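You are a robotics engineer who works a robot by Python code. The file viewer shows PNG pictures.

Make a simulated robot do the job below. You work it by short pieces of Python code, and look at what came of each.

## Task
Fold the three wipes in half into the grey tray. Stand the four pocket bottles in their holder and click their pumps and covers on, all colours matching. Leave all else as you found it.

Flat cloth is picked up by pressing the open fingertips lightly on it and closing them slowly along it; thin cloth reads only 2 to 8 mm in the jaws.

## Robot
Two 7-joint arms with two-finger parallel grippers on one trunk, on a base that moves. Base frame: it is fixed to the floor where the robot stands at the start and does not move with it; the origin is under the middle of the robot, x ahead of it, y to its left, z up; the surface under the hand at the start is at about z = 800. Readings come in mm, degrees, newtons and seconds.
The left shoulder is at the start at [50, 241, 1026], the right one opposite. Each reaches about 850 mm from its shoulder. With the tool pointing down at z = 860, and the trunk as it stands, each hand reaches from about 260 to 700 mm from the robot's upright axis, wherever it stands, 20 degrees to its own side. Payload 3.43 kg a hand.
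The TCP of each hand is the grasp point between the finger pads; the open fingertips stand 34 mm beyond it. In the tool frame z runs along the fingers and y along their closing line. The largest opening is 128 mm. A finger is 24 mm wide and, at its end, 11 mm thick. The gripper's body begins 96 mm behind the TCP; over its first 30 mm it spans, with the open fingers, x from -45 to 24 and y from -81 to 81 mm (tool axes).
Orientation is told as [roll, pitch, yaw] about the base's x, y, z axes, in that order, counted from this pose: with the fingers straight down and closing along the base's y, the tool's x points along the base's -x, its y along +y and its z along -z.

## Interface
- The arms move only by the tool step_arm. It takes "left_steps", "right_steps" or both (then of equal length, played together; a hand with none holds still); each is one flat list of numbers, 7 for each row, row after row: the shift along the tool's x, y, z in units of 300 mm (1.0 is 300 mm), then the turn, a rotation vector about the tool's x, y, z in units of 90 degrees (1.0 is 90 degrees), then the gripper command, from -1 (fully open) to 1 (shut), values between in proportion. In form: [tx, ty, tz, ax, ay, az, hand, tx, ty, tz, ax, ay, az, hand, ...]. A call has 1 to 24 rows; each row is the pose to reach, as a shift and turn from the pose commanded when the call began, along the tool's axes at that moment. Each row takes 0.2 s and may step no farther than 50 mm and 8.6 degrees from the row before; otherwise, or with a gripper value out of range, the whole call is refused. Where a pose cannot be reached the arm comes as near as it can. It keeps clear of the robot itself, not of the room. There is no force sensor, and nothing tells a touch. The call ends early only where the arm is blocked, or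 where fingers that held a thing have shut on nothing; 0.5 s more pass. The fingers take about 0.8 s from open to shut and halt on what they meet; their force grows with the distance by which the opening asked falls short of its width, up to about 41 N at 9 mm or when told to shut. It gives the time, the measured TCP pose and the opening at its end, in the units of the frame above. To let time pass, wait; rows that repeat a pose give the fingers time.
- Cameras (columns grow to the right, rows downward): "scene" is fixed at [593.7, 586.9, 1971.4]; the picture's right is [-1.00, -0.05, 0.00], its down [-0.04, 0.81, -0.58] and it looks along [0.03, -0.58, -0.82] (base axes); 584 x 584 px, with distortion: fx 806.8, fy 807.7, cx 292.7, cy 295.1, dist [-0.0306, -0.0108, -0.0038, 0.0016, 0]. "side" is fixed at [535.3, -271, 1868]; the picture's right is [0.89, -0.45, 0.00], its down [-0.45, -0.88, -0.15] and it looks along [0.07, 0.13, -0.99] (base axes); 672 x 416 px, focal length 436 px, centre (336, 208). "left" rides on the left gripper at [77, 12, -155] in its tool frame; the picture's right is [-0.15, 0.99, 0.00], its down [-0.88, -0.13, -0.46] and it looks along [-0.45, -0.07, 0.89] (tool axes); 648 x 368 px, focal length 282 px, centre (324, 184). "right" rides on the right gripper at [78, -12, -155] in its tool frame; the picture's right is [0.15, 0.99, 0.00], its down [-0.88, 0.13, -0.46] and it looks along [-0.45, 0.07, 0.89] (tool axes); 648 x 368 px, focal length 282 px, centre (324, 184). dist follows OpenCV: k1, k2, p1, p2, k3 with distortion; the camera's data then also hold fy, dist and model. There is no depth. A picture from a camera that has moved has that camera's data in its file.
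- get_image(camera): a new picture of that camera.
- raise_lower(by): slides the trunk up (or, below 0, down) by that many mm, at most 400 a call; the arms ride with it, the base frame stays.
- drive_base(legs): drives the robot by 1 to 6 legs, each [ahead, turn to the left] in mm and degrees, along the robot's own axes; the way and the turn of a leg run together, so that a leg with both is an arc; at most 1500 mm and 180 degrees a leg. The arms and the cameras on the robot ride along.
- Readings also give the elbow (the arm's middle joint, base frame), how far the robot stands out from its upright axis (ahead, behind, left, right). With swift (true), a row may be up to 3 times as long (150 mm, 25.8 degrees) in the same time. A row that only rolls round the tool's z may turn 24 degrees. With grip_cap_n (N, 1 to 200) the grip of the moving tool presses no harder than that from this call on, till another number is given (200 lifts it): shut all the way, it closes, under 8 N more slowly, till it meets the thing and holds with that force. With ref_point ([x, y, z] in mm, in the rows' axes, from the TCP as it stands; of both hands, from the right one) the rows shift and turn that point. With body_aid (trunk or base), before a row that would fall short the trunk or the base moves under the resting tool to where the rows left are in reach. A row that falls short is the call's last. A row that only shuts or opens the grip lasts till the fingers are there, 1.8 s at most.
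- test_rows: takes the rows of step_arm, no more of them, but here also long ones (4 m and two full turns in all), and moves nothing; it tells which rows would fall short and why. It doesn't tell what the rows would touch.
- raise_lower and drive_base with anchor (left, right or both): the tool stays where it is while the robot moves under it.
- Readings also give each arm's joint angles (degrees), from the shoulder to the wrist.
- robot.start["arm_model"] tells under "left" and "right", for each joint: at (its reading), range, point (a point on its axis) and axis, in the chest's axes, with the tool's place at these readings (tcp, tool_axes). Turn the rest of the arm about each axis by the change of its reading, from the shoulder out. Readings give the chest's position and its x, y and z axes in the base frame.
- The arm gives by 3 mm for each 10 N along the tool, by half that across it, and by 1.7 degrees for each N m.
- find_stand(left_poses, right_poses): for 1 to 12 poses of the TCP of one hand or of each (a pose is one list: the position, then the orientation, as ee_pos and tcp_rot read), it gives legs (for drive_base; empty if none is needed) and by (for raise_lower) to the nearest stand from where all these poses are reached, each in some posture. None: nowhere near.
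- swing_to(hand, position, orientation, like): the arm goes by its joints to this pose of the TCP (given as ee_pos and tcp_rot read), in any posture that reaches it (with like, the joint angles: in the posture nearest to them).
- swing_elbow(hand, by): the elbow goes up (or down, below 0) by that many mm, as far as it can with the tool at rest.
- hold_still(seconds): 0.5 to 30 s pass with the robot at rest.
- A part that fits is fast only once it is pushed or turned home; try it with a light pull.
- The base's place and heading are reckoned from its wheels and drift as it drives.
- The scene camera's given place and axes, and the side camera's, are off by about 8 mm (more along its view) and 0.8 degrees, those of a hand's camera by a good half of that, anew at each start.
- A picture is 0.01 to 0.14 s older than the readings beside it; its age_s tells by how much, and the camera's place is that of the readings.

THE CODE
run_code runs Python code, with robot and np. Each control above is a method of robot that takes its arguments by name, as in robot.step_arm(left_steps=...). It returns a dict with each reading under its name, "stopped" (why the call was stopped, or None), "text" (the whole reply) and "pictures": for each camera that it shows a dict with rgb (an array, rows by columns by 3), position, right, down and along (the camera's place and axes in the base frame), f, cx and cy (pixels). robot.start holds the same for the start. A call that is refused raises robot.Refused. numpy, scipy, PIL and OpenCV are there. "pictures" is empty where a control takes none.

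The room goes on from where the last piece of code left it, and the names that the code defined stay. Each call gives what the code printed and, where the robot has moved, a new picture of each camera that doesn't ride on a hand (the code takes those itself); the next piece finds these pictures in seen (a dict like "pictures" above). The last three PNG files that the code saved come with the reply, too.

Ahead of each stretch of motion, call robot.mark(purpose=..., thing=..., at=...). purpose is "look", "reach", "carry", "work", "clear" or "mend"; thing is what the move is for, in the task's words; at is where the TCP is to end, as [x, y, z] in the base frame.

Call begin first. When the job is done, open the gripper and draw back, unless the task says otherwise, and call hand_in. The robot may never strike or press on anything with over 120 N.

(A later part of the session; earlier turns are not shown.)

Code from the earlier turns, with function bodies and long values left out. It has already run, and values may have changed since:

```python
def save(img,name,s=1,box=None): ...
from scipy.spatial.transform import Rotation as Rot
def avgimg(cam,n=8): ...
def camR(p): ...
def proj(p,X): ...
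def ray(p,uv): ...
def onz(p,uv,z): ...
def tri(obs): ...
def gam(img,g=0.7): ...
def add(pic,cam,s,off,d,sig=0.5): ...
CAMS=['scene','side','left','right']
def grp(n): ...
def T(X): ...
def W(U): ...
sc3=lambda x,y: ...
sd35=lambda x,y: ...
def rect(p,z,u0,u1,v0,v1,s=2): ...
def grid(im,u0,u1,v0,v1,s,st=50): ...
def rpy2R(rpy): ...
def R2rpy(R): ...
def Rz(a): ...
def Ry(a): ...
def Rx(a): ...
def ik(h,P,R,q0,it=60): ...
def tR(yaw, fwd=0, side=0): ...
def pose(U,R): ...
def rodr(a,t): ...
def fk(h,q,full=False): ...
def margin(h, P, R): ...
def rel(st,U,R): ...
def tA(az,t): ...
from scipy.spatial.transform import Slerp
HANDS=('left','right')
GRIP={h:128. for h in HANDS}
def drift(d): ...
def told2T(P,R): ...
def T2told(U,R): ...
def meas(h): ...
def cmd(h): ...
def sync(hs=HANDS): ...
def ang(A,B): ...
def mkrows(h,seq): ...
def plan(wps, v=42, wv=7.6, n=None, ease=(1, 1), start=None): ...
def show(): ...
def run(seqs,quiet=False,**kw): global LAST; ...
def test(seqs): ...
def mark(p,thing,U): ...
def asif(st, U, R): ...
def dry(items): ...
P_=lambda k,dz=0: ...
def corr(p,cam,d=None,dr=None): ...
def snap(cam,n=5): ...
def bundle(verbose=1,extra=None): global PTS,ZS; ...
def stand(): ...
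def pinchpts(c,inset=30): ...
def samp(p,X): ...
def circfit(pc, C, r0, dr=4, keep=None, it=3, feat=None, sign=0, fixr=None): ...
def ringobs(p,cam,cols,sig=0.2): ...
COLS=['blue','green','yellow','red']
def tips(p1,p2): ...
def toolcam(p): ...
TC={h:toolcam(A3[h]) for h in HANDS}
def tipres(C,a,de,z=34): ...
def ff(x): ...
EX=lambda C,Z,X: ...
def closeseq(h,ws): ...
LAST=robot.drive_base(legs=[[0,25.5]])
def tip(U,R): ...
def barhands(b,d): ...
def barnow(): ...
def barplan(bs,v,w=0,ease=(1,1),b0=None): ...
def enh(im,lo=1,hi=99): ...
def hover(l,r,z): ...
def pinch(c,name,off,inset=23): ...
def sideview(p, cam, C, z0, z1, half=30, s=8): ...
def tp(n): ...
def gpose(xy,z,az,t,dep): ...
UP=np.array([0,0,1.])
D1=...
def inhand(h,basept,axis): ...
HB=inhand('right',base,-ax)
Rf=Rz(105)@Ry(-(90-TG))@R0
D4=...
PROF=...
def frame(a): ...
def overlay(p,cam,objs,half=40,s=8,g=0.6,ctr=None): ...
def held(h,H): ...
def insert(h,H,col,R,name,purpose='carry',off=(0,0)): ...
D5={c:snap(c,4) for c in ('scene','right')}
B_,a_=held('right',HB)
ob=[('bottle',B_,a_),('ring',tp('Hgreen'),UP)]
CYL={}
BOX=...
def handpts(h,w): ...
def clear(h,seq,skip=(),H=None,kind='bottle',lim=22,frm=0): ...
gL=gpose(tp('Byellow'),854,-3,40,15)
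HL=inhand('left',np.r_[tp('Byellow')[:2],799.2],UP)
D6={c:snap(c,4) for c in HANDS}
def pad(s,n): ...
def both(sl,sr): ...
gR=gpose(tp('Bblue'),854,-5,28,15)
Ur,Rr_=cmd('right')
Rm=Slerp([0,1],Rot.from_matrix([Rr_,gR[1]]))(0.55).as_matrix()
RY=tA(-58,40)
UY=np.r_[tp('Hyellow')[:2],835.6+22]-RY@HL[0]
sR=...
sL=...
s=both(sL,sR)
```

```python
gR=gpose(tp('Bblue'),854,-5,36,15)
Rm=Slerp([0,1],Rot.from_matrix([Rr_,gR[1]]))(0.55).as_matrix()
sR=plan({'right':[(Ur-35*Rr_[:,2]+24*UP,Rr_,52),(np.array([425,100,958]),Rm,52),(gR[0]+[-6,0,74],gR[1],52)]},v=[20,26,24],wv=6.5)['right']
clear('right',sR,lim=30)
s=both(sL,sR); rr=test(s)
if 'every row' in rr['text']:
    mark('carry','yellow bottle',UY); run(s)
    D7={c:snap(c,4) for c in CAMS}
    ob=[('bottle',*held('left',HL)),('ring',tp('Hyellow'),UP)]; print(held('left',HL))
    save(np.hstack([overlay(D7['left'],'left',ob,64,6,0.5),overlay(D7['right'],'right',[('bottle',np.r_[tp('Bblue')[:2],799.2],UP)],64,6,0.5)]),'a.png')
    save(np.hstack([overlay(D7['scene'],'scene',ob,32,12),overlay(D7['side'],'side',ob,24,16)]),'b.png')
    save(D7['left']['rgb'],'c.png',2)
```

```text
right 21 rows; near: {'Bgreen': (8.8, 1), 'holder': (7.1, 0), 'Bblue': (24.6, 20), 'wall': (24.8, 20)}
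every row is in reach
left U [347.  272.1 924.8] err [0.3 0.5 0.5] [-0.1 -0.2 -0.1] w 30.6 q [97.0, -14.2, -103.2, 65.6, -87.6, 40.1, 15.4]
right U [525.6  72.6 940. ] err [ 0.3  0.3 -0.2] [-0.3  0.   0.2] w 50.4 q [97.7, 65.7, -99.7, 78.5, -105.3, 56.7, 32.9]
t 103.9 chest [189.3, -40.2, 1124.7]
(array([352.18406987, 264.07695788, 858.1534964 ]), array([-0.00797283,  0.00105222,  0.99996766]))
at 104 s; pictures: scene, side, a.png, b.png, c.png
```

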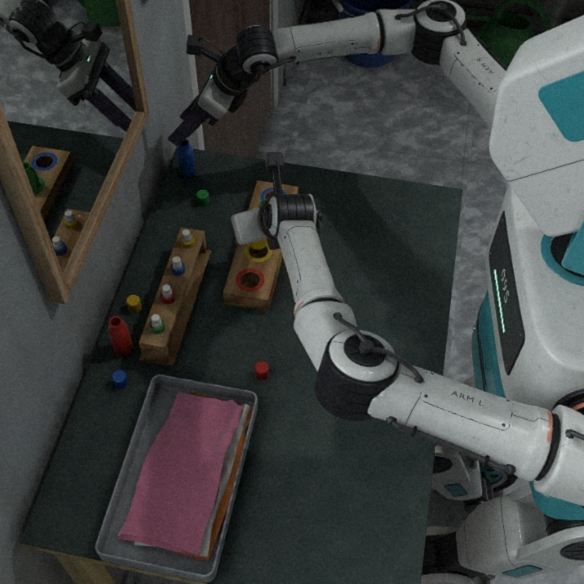

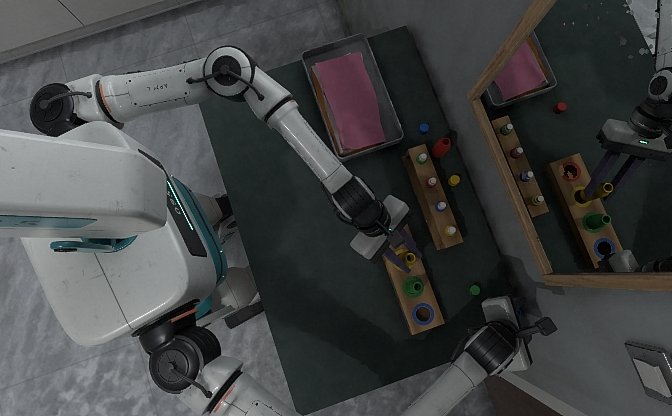

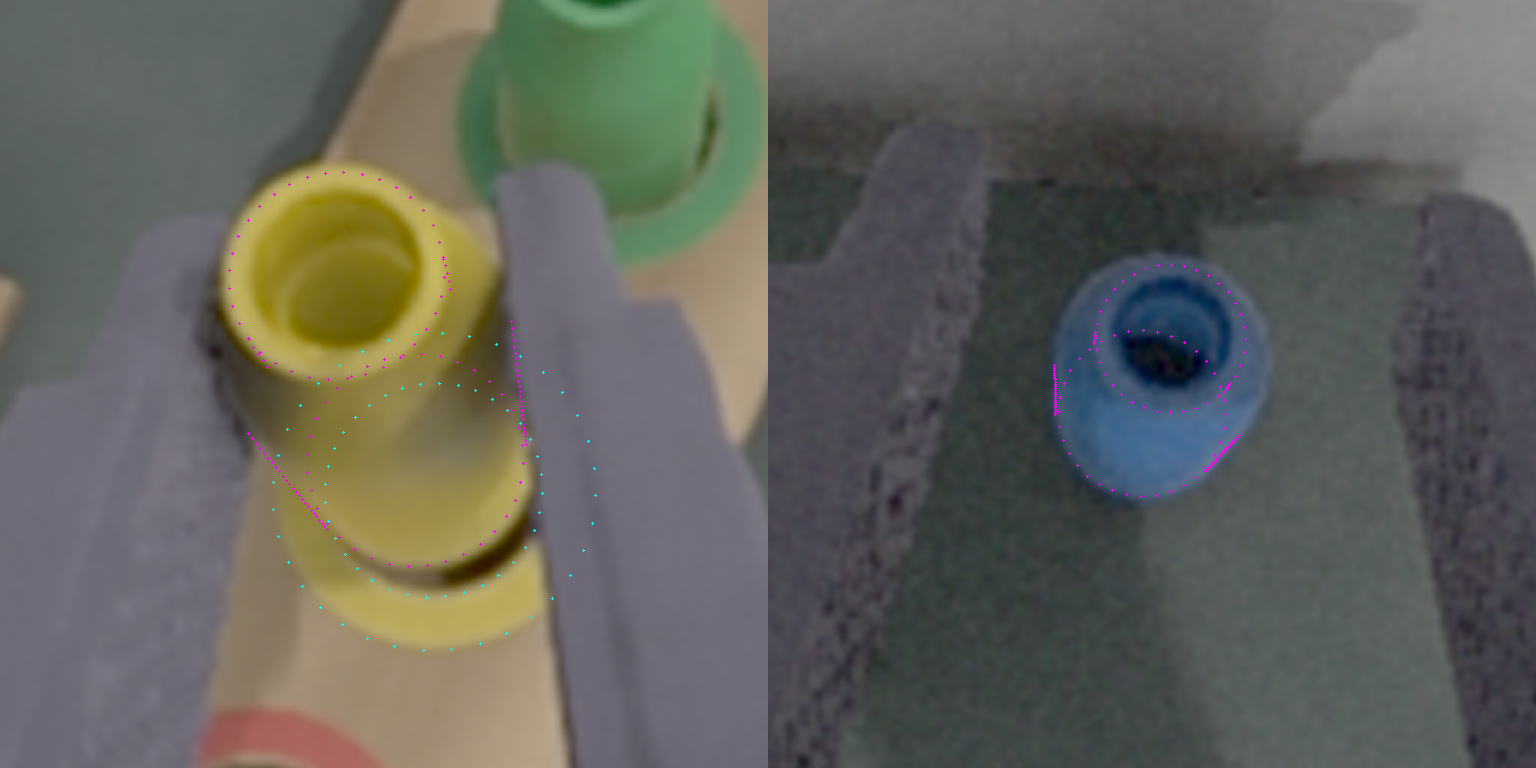

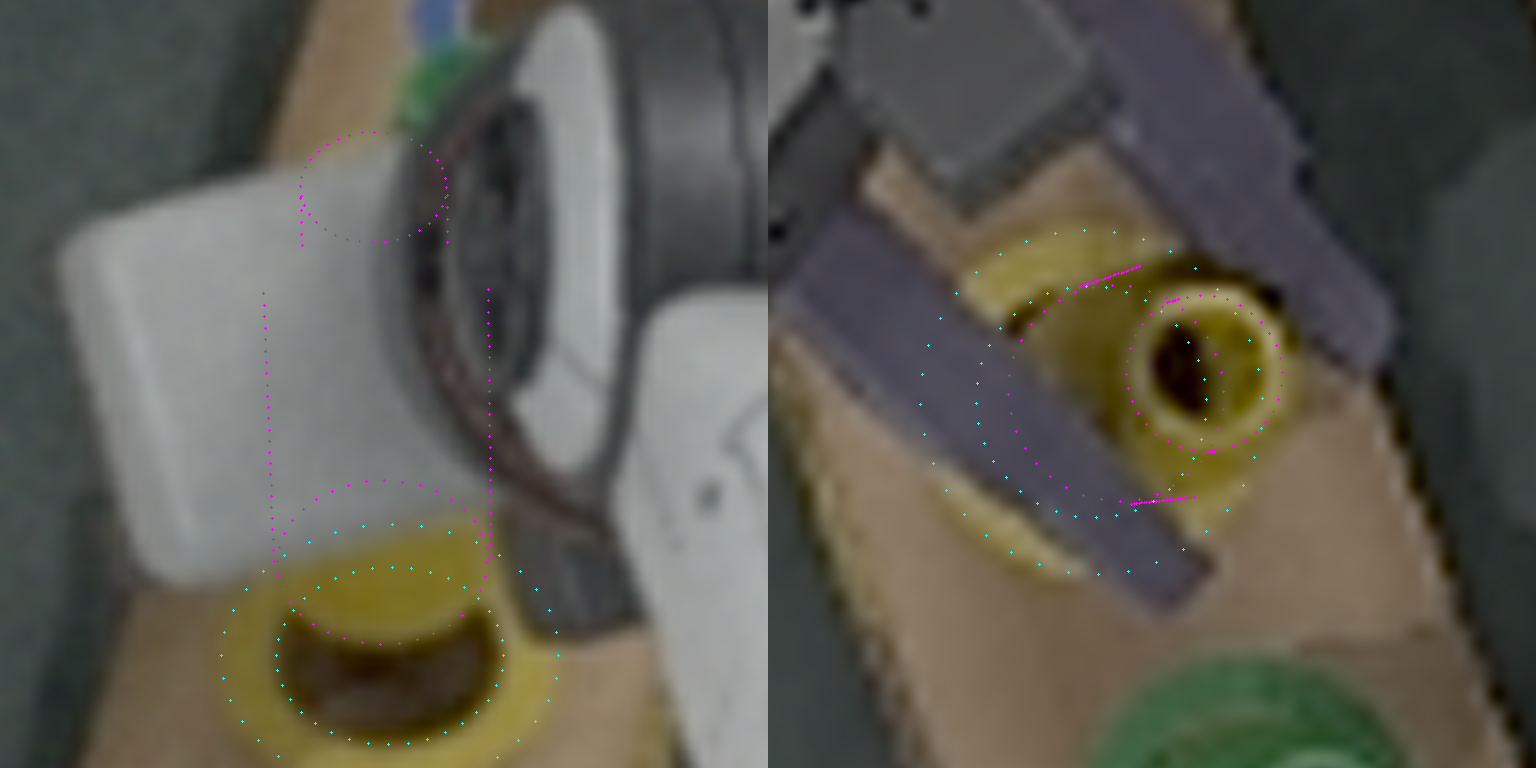

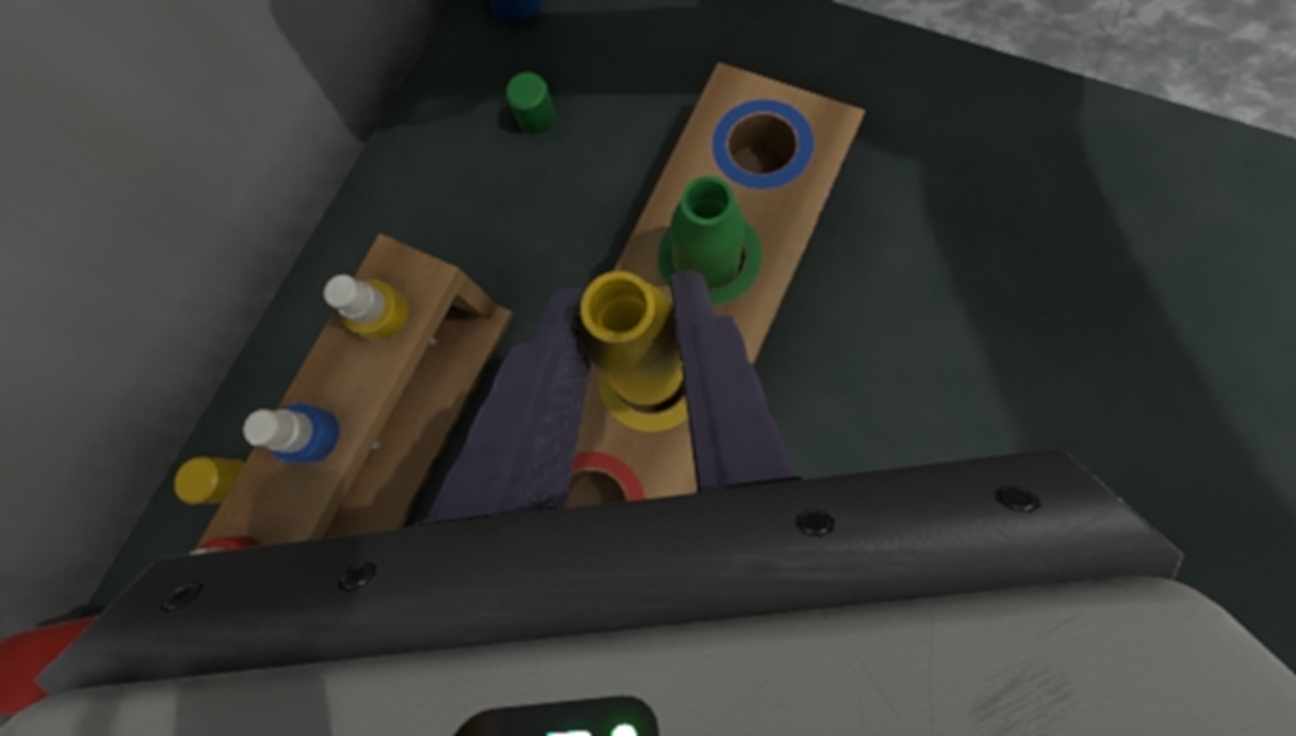

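```python
lum=lambda V:V.sum(2)
def mouth(p,cam,C,r=8.0):
    Cc,rr_,e,n=circfit(corr(p,cam),C,r,2.5,feat=lum,sign=1); return T(Cc),round(rr_,2),round(e,2),n
mb=mouth(D7['right'],'right',PTS['Bblue']); print(mb,tp('Bblue'))
ok=insert('left',HL,'yellow',RY,'yellow bottle',off=(-0.4,-0.6))
if ok:
    xyb=(mb[0][:2]+tp('Bblue')[:2])/2
    gR=gpose(xyb,854,-5,36,15)
    sR=plan({'right':[(gR[0]+[-1,0,16],gR[1],52),(*gR,50)]},v=[18,9])['right']; sR.append((*gR,0))
    clear('right',sR)
    mark('reach','blue bottle',gR[0]); run(both([(*cmd('left'),48)],sR),grip_cap_n=30)
    HB=inhand('right',np.r_[xyb,799.2],UP); HB[0][1]=0; print(HB)
    CYL['Byellow']=(*tp('Hyellow')[:2],16,807,891)
    D8={c:snap(c,4) for c in HANDS}
    save(np.hstack([overlay(D8['left'],'left',[('bottle',np.r_[tp('Hyellow')[:2],807.5],UP),('ring',tp('Hyellow'),UP)],64,6,0.5),overlay(D8['right'],'right',[('bottle',*held('right',HB))],64,6,0.5)]),'a.png')
```

```text
(array([540.69009084,  71.35999339, 882.42897344]), np.float64(8.19), np.float64(0.2), 84) [540.14039782  71.54049935 882.42897344]
left U [346.3 271.1 895.7] err [0.  0.1 0.4] [-0.1 -0.2 -0.1] w 30.6 q [94.3, -14.9, -105.6, 64.9, -89.9, 37.5, 16.4]
right U [525.6  72.5 940.1] err [ 0.3  0.2 -0.1] [-0.3  0.   0.2] w 50.4 q [97.7, 65.7, -99.7, 78.5, -105.4, 56.7, 33.0]
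t 105.1 chest [189.3, -40.3, 1124.7]
left U [346.5 271.8 873.9] err [0.2 0.7 0.1] [-0.1 -0.2 -0.1] w 30.6 q [92.0, -15.3, -107.2, 64.1, -91.4, 35.7, 16.6]
right U [525.6  72.5 940.1] err [ 0.3  0.2 -0.1] [-0.3  0.   0.2] w 50.4 q [97.7, 65.7, -99.7, 78.5, -105.4, 56.7, 33.0]
t 106.3 chest [189.3, -40.2, 1124.7]
base at [351.7 263.7 807.3]
right 8 rows; near: {'Bblue': (8.9, 6), 'wall': (18.6, 7)}
left U [346.5 271.8 873.9] err [0.2 0.7 0.1] [-0.1 -0.2 -0.1] w 47.6 q [91.9, -15.3, -107.3, 64.0, -91.5, 35.6, 16.6]
right U [532.1  72.7 866.5] err [0.4 0.4 0.3] [-0.3  0.   0.2] w 30.8 q [90.1, 63.3, -103.2, 75.1, -107.8, 46.4, 36.4]
t 109.0 chest [189.3, -40.2, 1126.0]
(array([-32.7010894 ,   0.        ,  59.37494784]), array([ 0.58746137,  0.00530711, -0.8092348 ]))
at 109 s; pictures: scene, side, a.png
```

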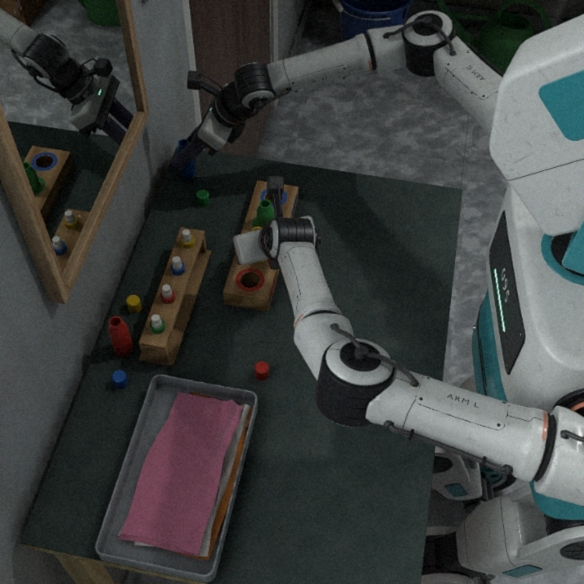

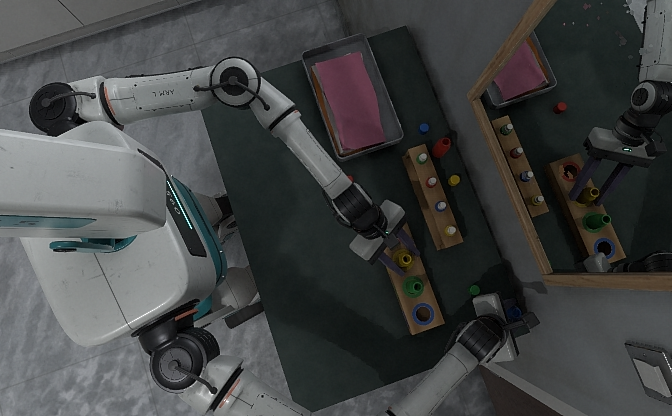

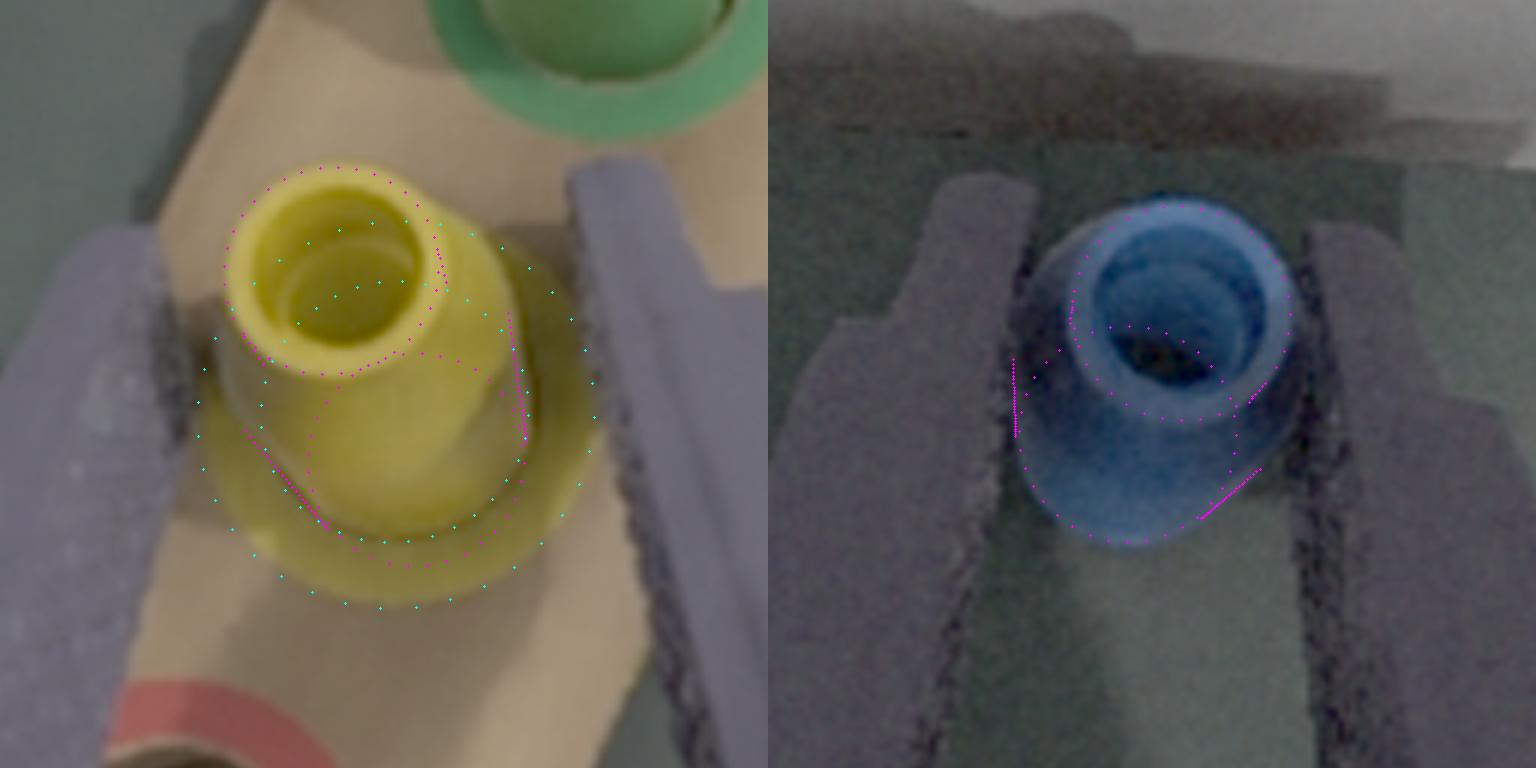

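```python
Ul,Rl=cmd('left')
sL=plan({'left':[(Ul-30*Rl[:,2]+32*UP,Rl,48),(np.array([270,420,975]),tA(-55,40),56),(np.array([185,660,985]),tA(-50,42),64)]},v=[20,36,42])['left']
RB=tA(-5,36); UB=np.r_[tp('Hblue')[:2],835.6+22]-RB@HB[0]
sR=plan({'right':[(gR[0]+[-6,0,50],RB,0),(np.array([440,85,942]),RB,0),(UB,RB,0)]},v=[16,18,16])['right']
clear('left',sL); clear('right',sR,('Bblue',),HB)
s=both(sL,sR); rr=test(s)
if 'every row' in rr['text']:
    mark('carry','blue bottle',UB); run(s)
    D9={c:snap(c,4) for c in CAMS}
    ob=[('bottle',*held('right',HB)),('ring',tp('Hblue'),UP)]; print(held('right',HB))
    save(np.hstack([overlay(D9['right'],'right',ob,64,6,0.5),overlay(D9['scene'],'scene',ob,32,12)]),'a.png')
    save(D9['left']['rgb'],'b.png',2);save(D9['right']['rgb'],'c.png',2)
```

```text
left 15 rows; near: {'Bgreen': (18.1, 0), 'Byellow': (7.3, 2), 'holder': (6.9, 0)}
right 17 rows; near: {'wall': (19.5, 0), 'table': (2.0, 0), 'holder': (21.9, 16)}
every row is in reach
left U [184.8 660.2 984.4] err [-0.2  0.2 -0.6] [ 0.1 -0.1 -0.1] w 64.6 q [118.9, 70.5, -113.7, 136.6, -84.8, 44.0, 5.8]
right U [343.1 132.7 925. ] err [0.2 0.2 0.1] [ 0.  0. -0.] w 30.8 q [97.5, 89.3, -99.8, 127.5, -121.8, 67.6, 59.6]
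t 112.9 chest [189.4, -40.2, 1126.8]
(array([351.50106082, 131.93928616, 857.69078355]), array([-0.00048055, -0.00562633,  0.99998406]))
at 113 s; pictures: scene, side, a.png, b.png, c.png
```

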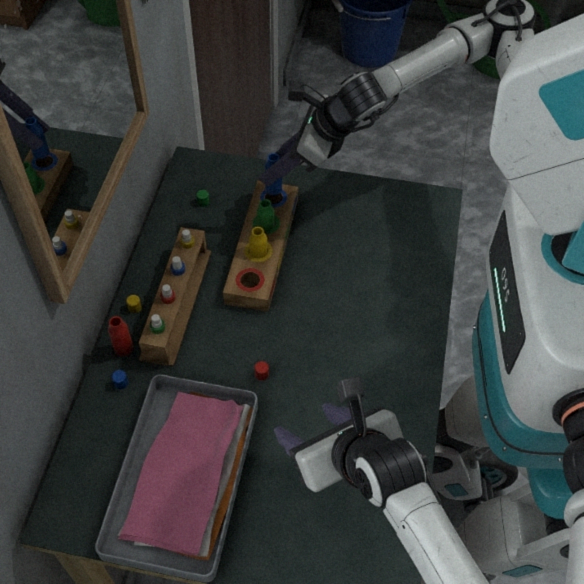

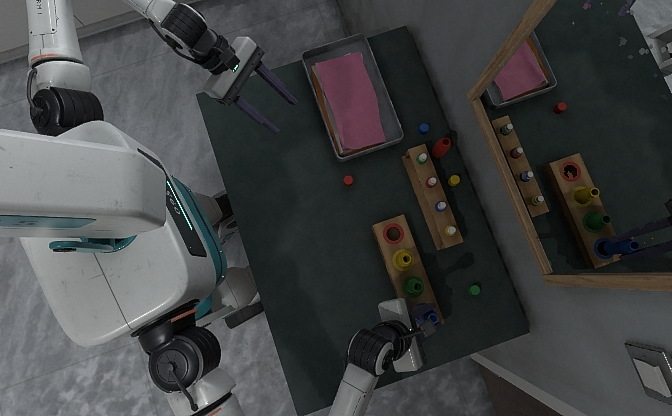

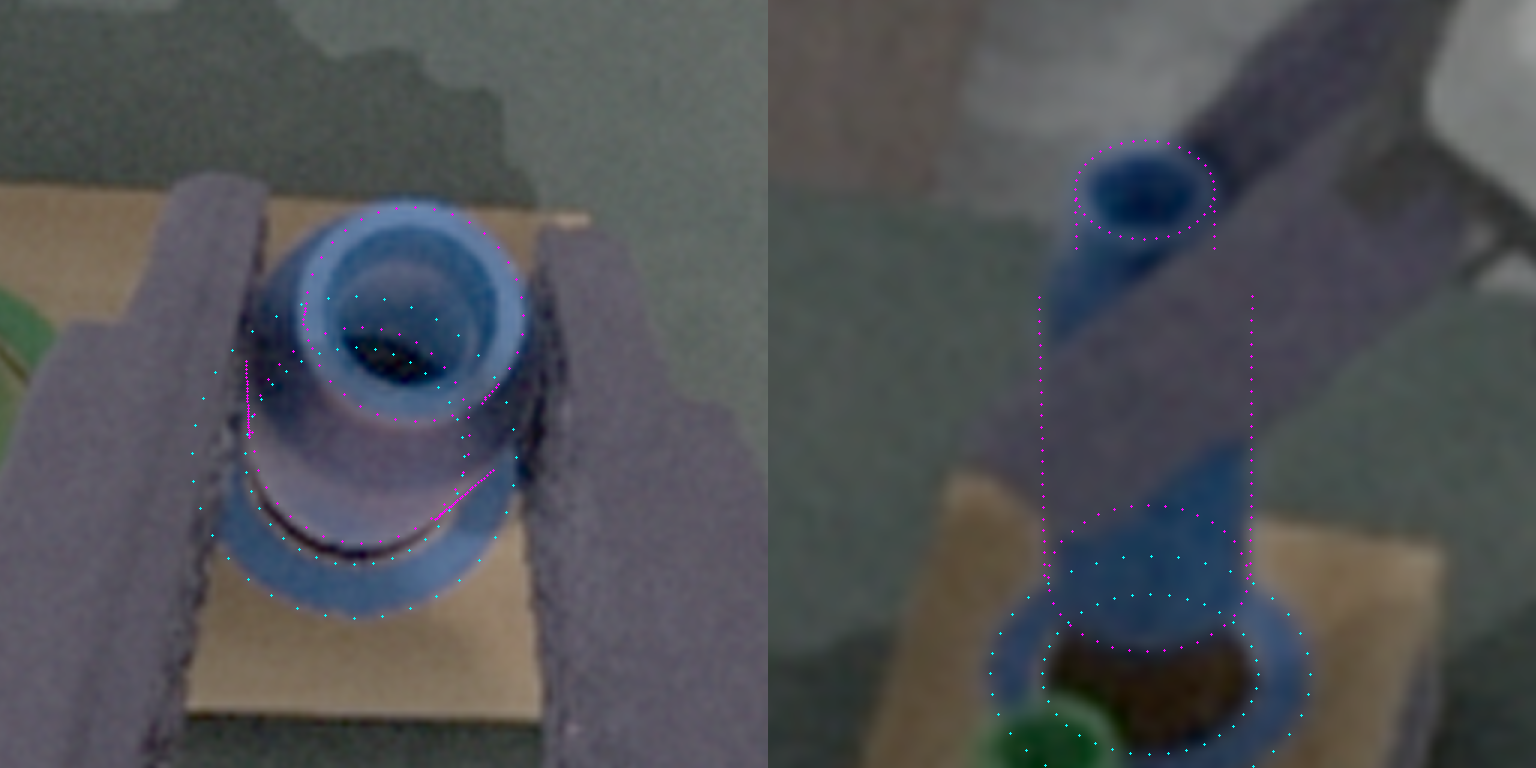

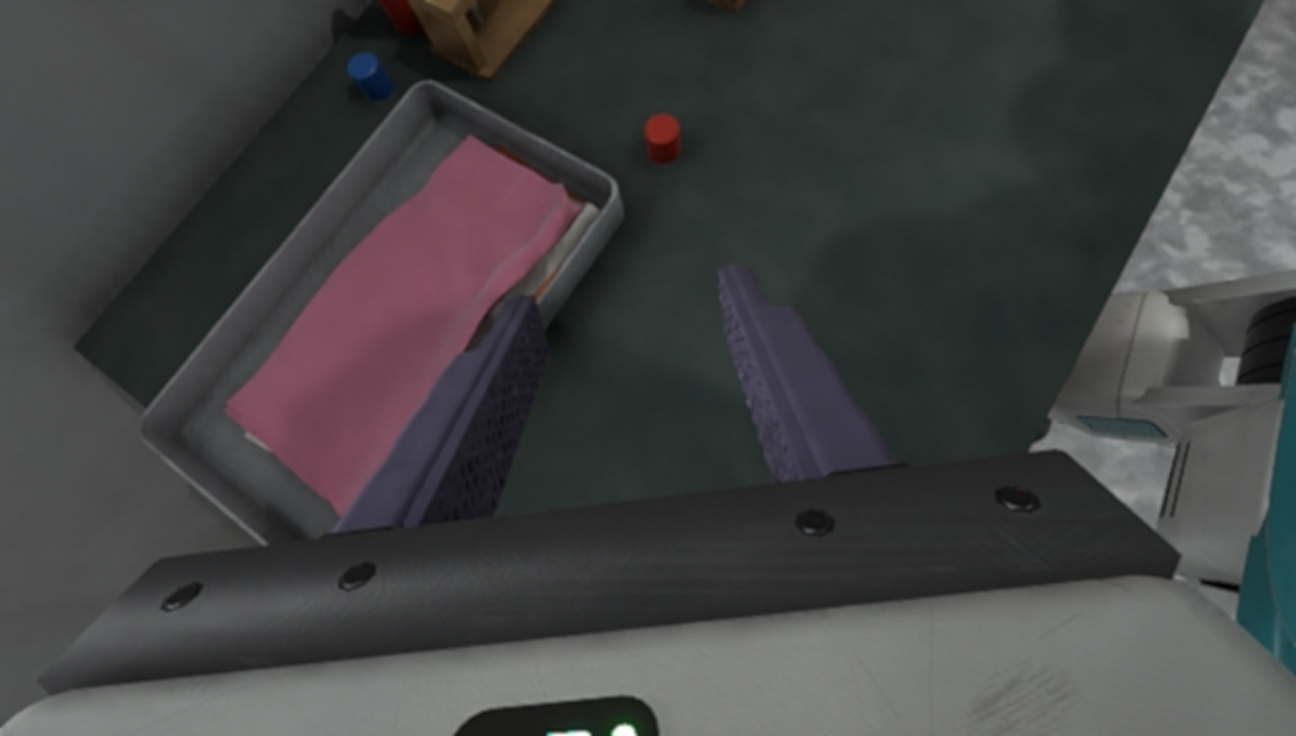

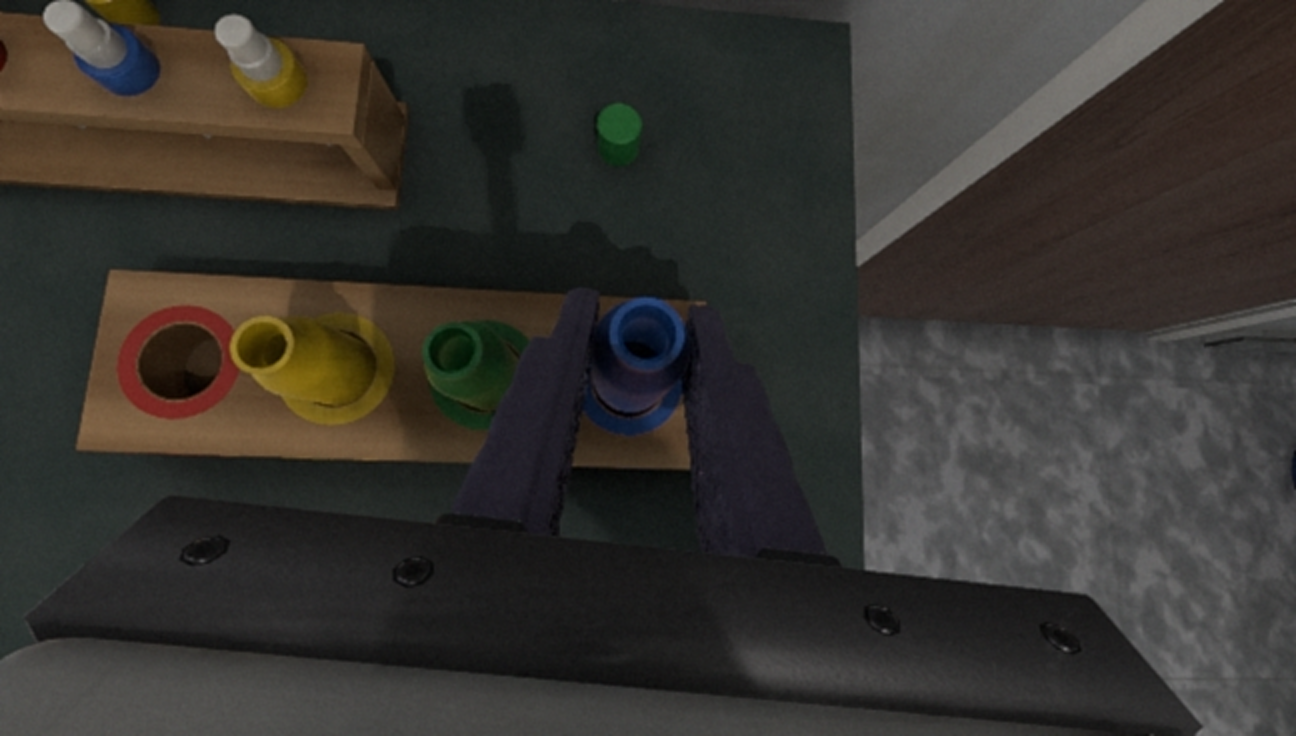

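```python
ok=insert('right',HB,'blue',RB,'blue bottle',off=(0.2,-0.3))
if ok:
    CYL['Bblue']=(*tp('Hblue')[:2],16,807,891)
    mark('clear','blue bottle',cmd('right')[0]); run({'right':closeseq('right',[48])},True)
    E1=snap('right',4)
    Ur,Rr_=cmd('right'); gR=gpose(tp('Bred'),856,10,35,15)
    s=plan({'right':[(Ur+[-8,0,72],Rr_,48),(np.array([410,290,968]),tA(3,35),50),(gR[0]+[-4,-1,80],gR[1],52)]},v=[22,40,36])
    clear('right',s['right']); rr=test(s)
    if 'every row' in rr['text']:
        mark('reach','red bottle',s['right'][-1][0]); run(s)
        E2={c:snap(c,4) for c in ('scene','side','right')}
        save(E1['rgb'],'a.png',2); save(E2['right']['rgb'],'b.png',2)
        mr=mouth(E2['right'],'right',PTS['Bred']); print(mr,tp('Bred'))
```

```text
left U [184.9 660.2 984.5] err [-0.1  0.2 -0.5] [ 0.1 -0.1 -0.1] w 64.6 q [118.9, 70.4, -113.7, 136.6, -84.8, 44.0, 5.8]
right U [343.2 132.4 896.2] err [0.2 0.2 0.3] [0.  0.  0.1] w 30.8 q [93.7, 88.9, -102.1, 127.0, -126.7, 63.5, 62.5]
t 114.2 chest [189.3, -40.2, 1126.8]
left U [184.9 660.2 984.5] err [-0.1  0.2 -0.5] [ 0.1 -0.1 -0.1] w 64.6 q [118.9, 70.4, -113.7, 136.6, -84.8, 44.0, 5.8]
right U [343.2 132.8 874.6] err [0.1 0.6 0.2] [ 0.  -0.1 -0. ] w 30.8 q [90.9, 88.1, -103.8, 126.3, -130.6, 60.6, 65.1]
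t 115.3 chest [189.3, -40.2, 1126.8]
base at [351.7 132.1 807.3]
right 17 rows; near: {'Bblue': (7.1, 2), 'Bgreen': (9.2, 0), 'holder': (7.2, 0)}
every row is in reach
left U [184.6 660.3 984.9] err [-0.4  0.3 -0.1] [ 0.1 -0.1 -0.1] w 64.6 q [118.7, 70.5, -112.9, 136.6, -84.5, 44.4, 5.7]
right U [524.1 487.1 947.9] err [-0.7  0.4 -0.4] [-0.2  0.1 -0. ] w 50.8 q [94.8, 17.3, -95.3, 67.5, -112.7, 66.9, 56.1]
t 120.1 chest [189.3, -40.2, 1125.4]
(array([537.78494573, 489.34398909, 882.17292454]), np.float64(8.23), np.float64(0.15), 88) [537.24192116 489.25770525 882.17292454]
at 120 s; pictures: scene, side, a.png, b.png
```

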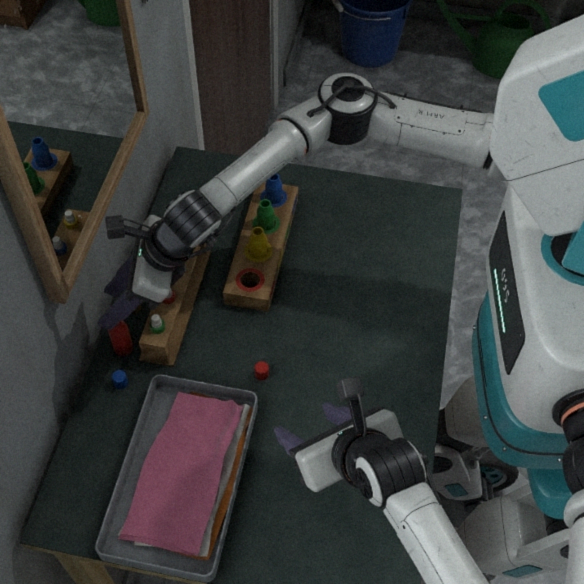

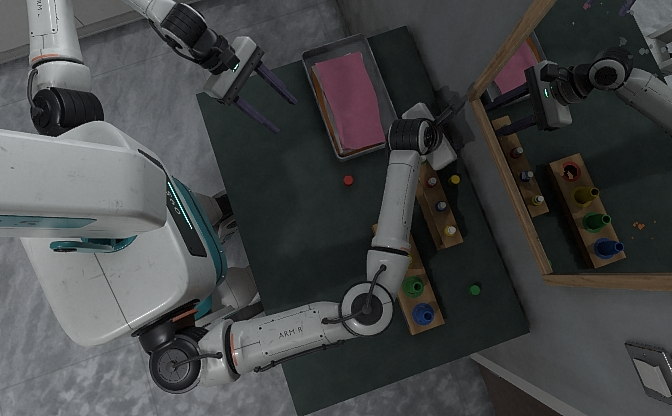

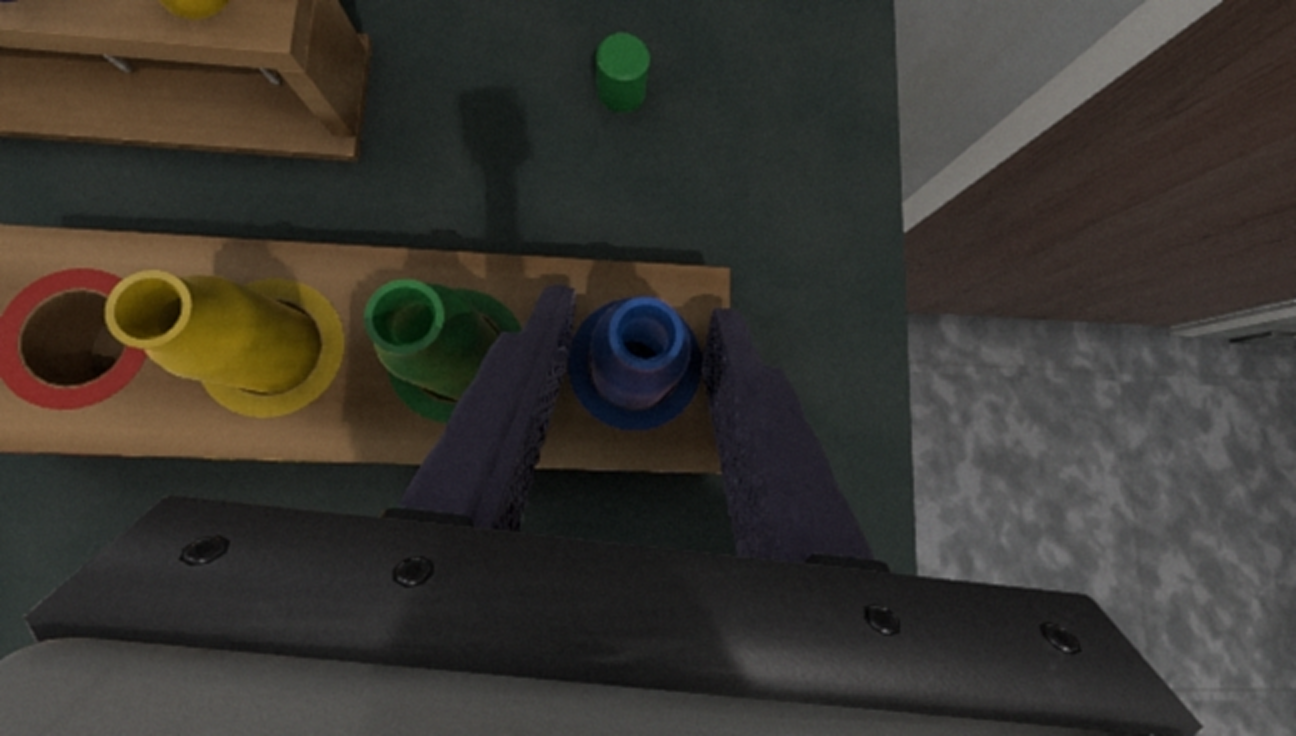

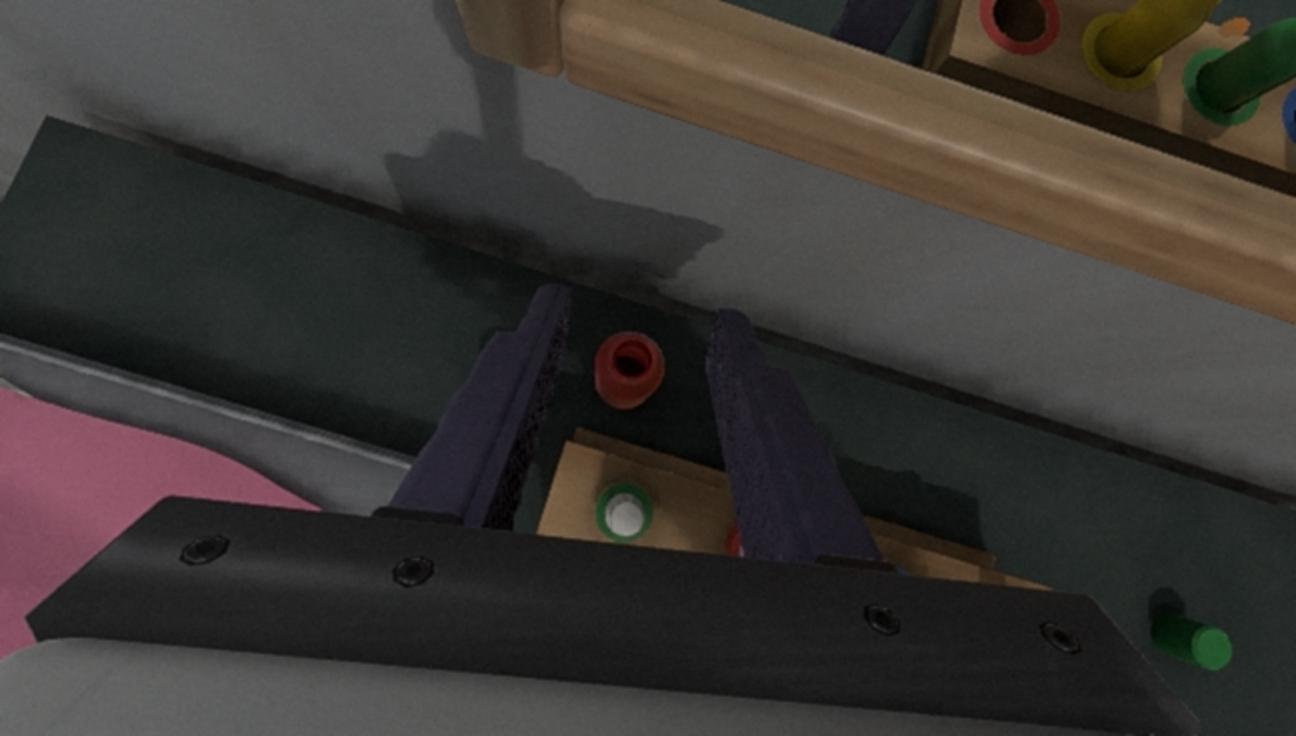

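```python
xyr=(mr[0][:2]+tp('Bred')[:2])/2; gR=gpose(xyr,856,10,35,15)
sR=plan({'right':[(gR[0]+[-1,0,18],gR[1],52),(*gR,50)]},v=[18,9])['right']; sR.append((*gR,0))
clear('right',sR)
mark('reach','red bottle',gR[0]); run({'right':sR},grip_cap_n=30)
assert 27<LAST['right_width']<34
HB=inhand('right',np.r_[xyr,799.2],UP); HB[0][1]=0; print(HB)
RB=tA(5,35); UB=np.r_[tp('Hred')[:2],835.6+22]-RB@HB[0]
s=plan({'right':[(gR[0]+[-2,0,85],gR[1],0),(gR[0]+[-30,-10,118],gR[1],0),(np.array([400,395,985]),RB,0),(UB+[0,4,30],RB,0),(UB,RB,0)]},v=[22,24,32,26,14])
clear('right',s['right'],('Bred',),HB); rr=test(s)
if 'every row' in rr['text']:
    mark('carry','red bottle',UB); run(s)
    E3={c:snap(c,4) for c in ('scene','side','right')}
    ob=[('bottle',*held('right',HB)),('ring',tp('Hred'),UP)]; print(held('right',HB))
    save(np.hstack([overlay(E3['right'],'right',ob,64,6,0.5),overlay(E3['scene'],'scene',ob,32,12)]),'a.png'); save(E3['right']['rgb'],'b.png',2)
```

```text
right 9 rows; near: {'Bred': (9.0, 7), 'wall': (18.8, 8), 'rack': (11.2, 7), 'Pgreen': (19.5, 7), 'Cblue': (21.6, 8)}
left U [184.7 660.4 984.9] err [-0.3  0.4 -0.1] [ 0.1 -0.1 -0.1] w 64.6 q [118.6, 70.5, -113.0, 136.6, -84.6, 44.4, 5.7]
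right U [529.1 488.  867.6] err [ 0.1  0.2 -0.7] [-0.2  0.1 -0. ] w 30.6 q [88.1, 15.7, -99.7, 64.3, -117.3, 59.0, 59.2]
t 123.4 chest [189.3, -40.2, 1125.6]
(array([-32.14705954,   0.        ,  60.98774049]), array([ 0.57189957,  0.00243062, -0.82032005]))
right 17 rows; near: {'Pgreen': (16.6, 0), 'rack': (12.7, 0), 'wall': (20.5, 0), 'table': (3.6, 0), 'mirror': (14.7, 4), 'holder': (22.0, 16)}
every row is in reach
left U [184.7 660.4 984.9] err [-0.3  0.4 -0.1] [ 0.1 -0.1 -0.1] w 64.6 q [118.6, 70.5, -113.0, 136.6, -84.6, 44.4, 5.8]
right U [343.5 329.2 926.1] err [0.2 0.5 0.1] [-0.2  0.1  0.1] w 30.6 q [98.5, 55.8, -100.8, 127.4, -123.3, 77.2, 81.5]
t 127.2 chest [189.3, -40.2, 1125.7]
(array([351.98112134, 329.7973421 , 857.70936339]), array([0.00003327, 0.00003036, 1.        ]))
at 127 s; pictures: scene, side, a.png, b.png
```

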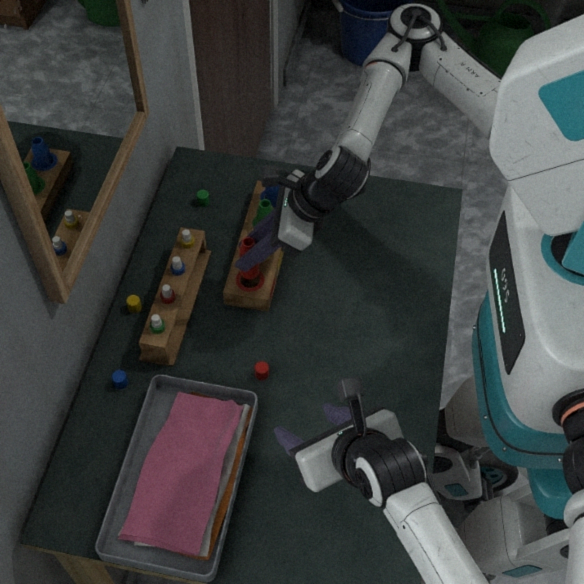

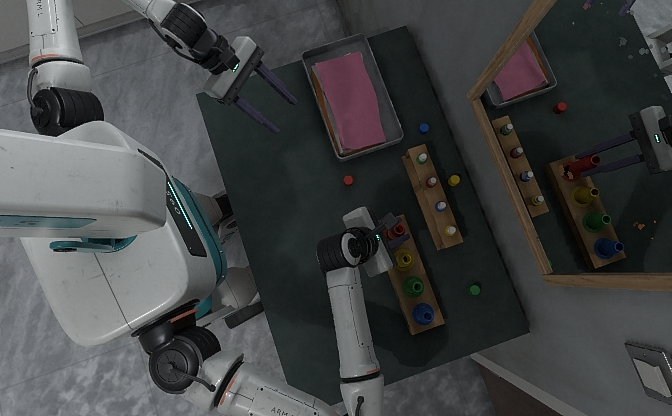

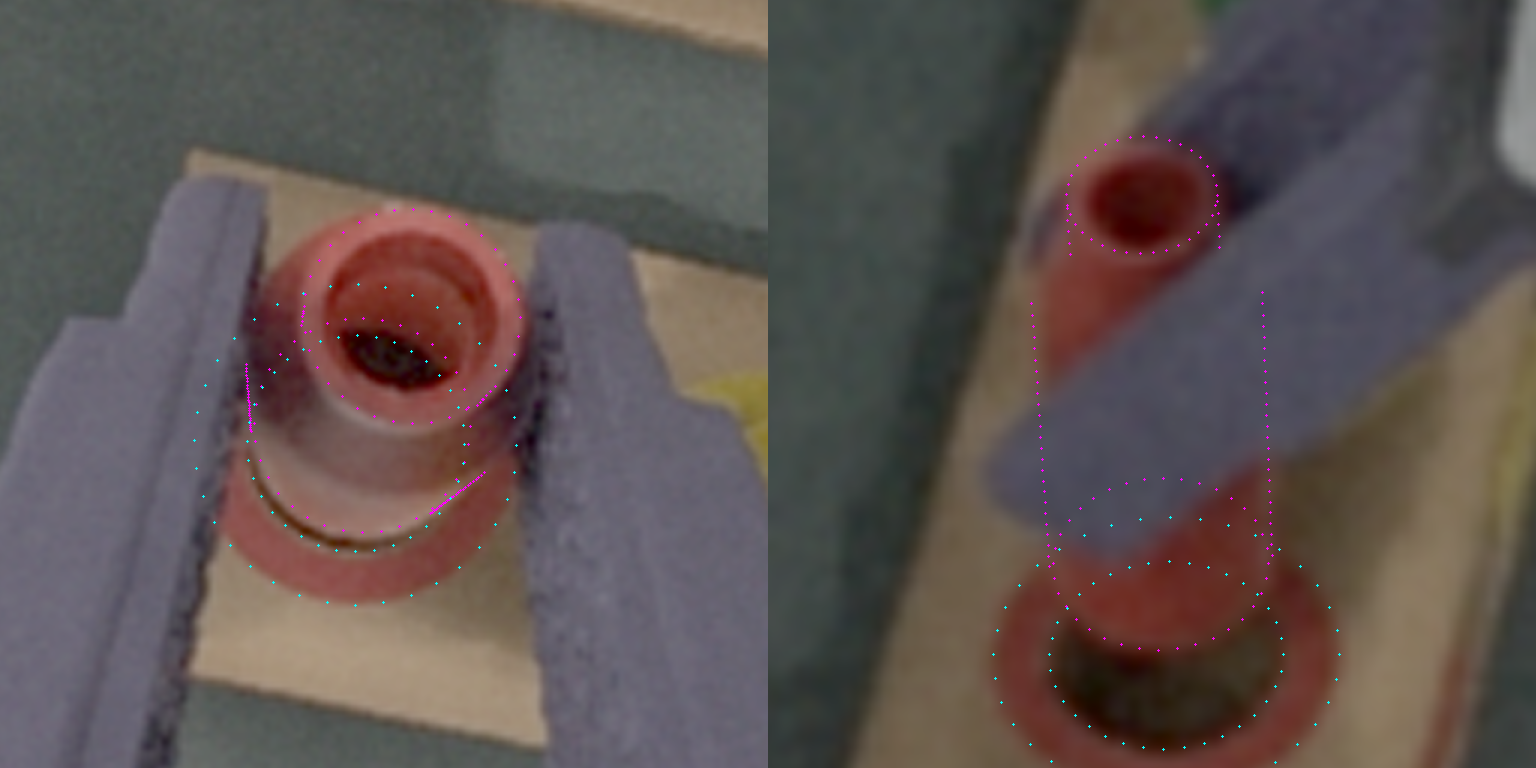

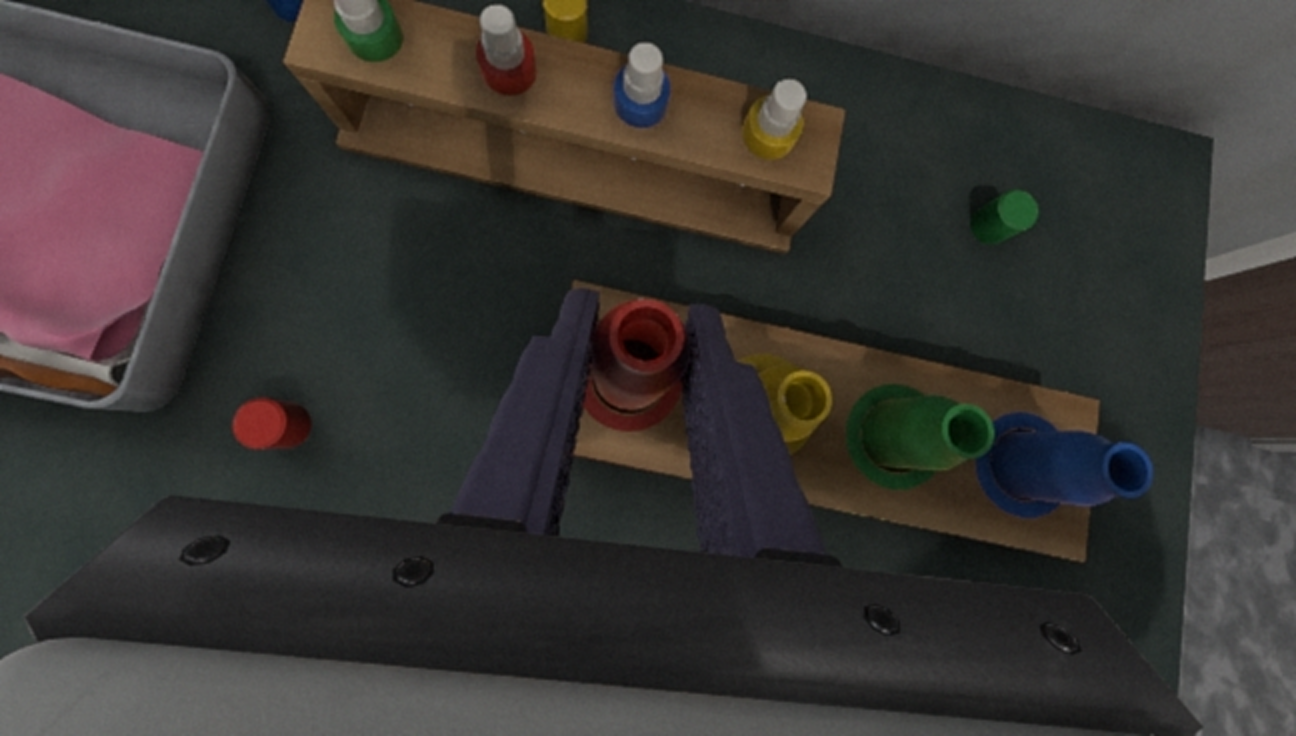

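```python
ok=insert('right',HB,'red',RB,'red bottle',off=(0.1,-0.3))
if ok:
    CYL['Bred']=(*tp('Hred')[:2],16,807,891)
    mark('clear','red bottle',cmd('right')[0]); run({'right':closeseq('right',[47])},True)
    E4=snap('right',4)
    Ur,Rr_=cmd('right'); gP=gpose(tp('Pyellow'),866,8,8,30.5)
    s=plan({'right':[(Ur+[-4,0,66],tA(5,33),47),(np.array([405,312,962]),tA(6,20),44),(gP[0]+[-3,0,52],gP[1],42)]},v=[20,28,22])
    clear('right',s['right']); rr=test(s)
    if 'every row' in rr['text']:
        mark('reach','yellow pump',s['right'][-1][0]); run(s)
        E5={c:snap(c,6) for c in ('scene','side','right')}
        save(E4['rgb'],'a.png',2); save(E5['right']['rgb'],'b.png',2)
        save(np.hstack([overlay(E5['right'],'right',[('pump',np.r_[tp('P'+c)[:2],859.8],UP)],48,8,0.55) for c in('yellow','blue')]),'c.png')
```

```text
left U [184.7 660.3 984.8] err [-0.3  0.3 -0.2] [ 0.1 -0.1 -0.1] w 64.6 q [118.6, 70.5, -113.0, 136.6, -84.6, 44.4, 5.7]
right U [343.6 328.8 897.1] err [0.2 0.4 0.1] [-0.2  0.1  0.1] w 30.6 q [94.6, 55.6, -102.5, 127.0, -128.4, 75.2, 83.4]
t 128.5 chest [189.3, -40.2, 1125.7]
left U [184.7 660.3 984.8] err [-0.3  0.3 -0.2] [ 0.1 -0.1 -0.1] w 64.6 q [118.6, 70.5, -113.0, 136.6, -84.7, 44.3, 5.8]
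right U [343.7 328.9 875.7] err [0.3 0.4 0.2] [-0.2  0.1  0.1] w 30.6 q [92.8, 55.0, -105.1, 126.2, -132.0, 73.1, 85.3]
t 129.6 chest [189.3, -40.3, 1126.2]
base at [352.2 329.4 807.3]
right 11 rows; near: {'Byellow': (8.8, 0), 'Bred': (7.2, 0), 'holder': (7.9, 0), 'mirror': (13.9, 10)}
every row is in reach
left U [184.7 660.3 984.9] err [-0.3  0.3 -0.1] [ 0.1 -0.1 -0.1] w 64.6 q [118.5, 70.5, -113.1, 136.6, -84.8, 44.3, 5.8]
right U [465.7 290.7 948.2] err [-0.2  0.4 -0. ] [0.1 0.1 0. ] w 43.7 q [99.2, 38.1, -95.6, 69.0, -87.4, 86.0, 32.5]
t 132.9 chest [189.3, -40.2, 1126.5]
at 133 s; pictures: scene, side, a.png, b.png, c.png
```

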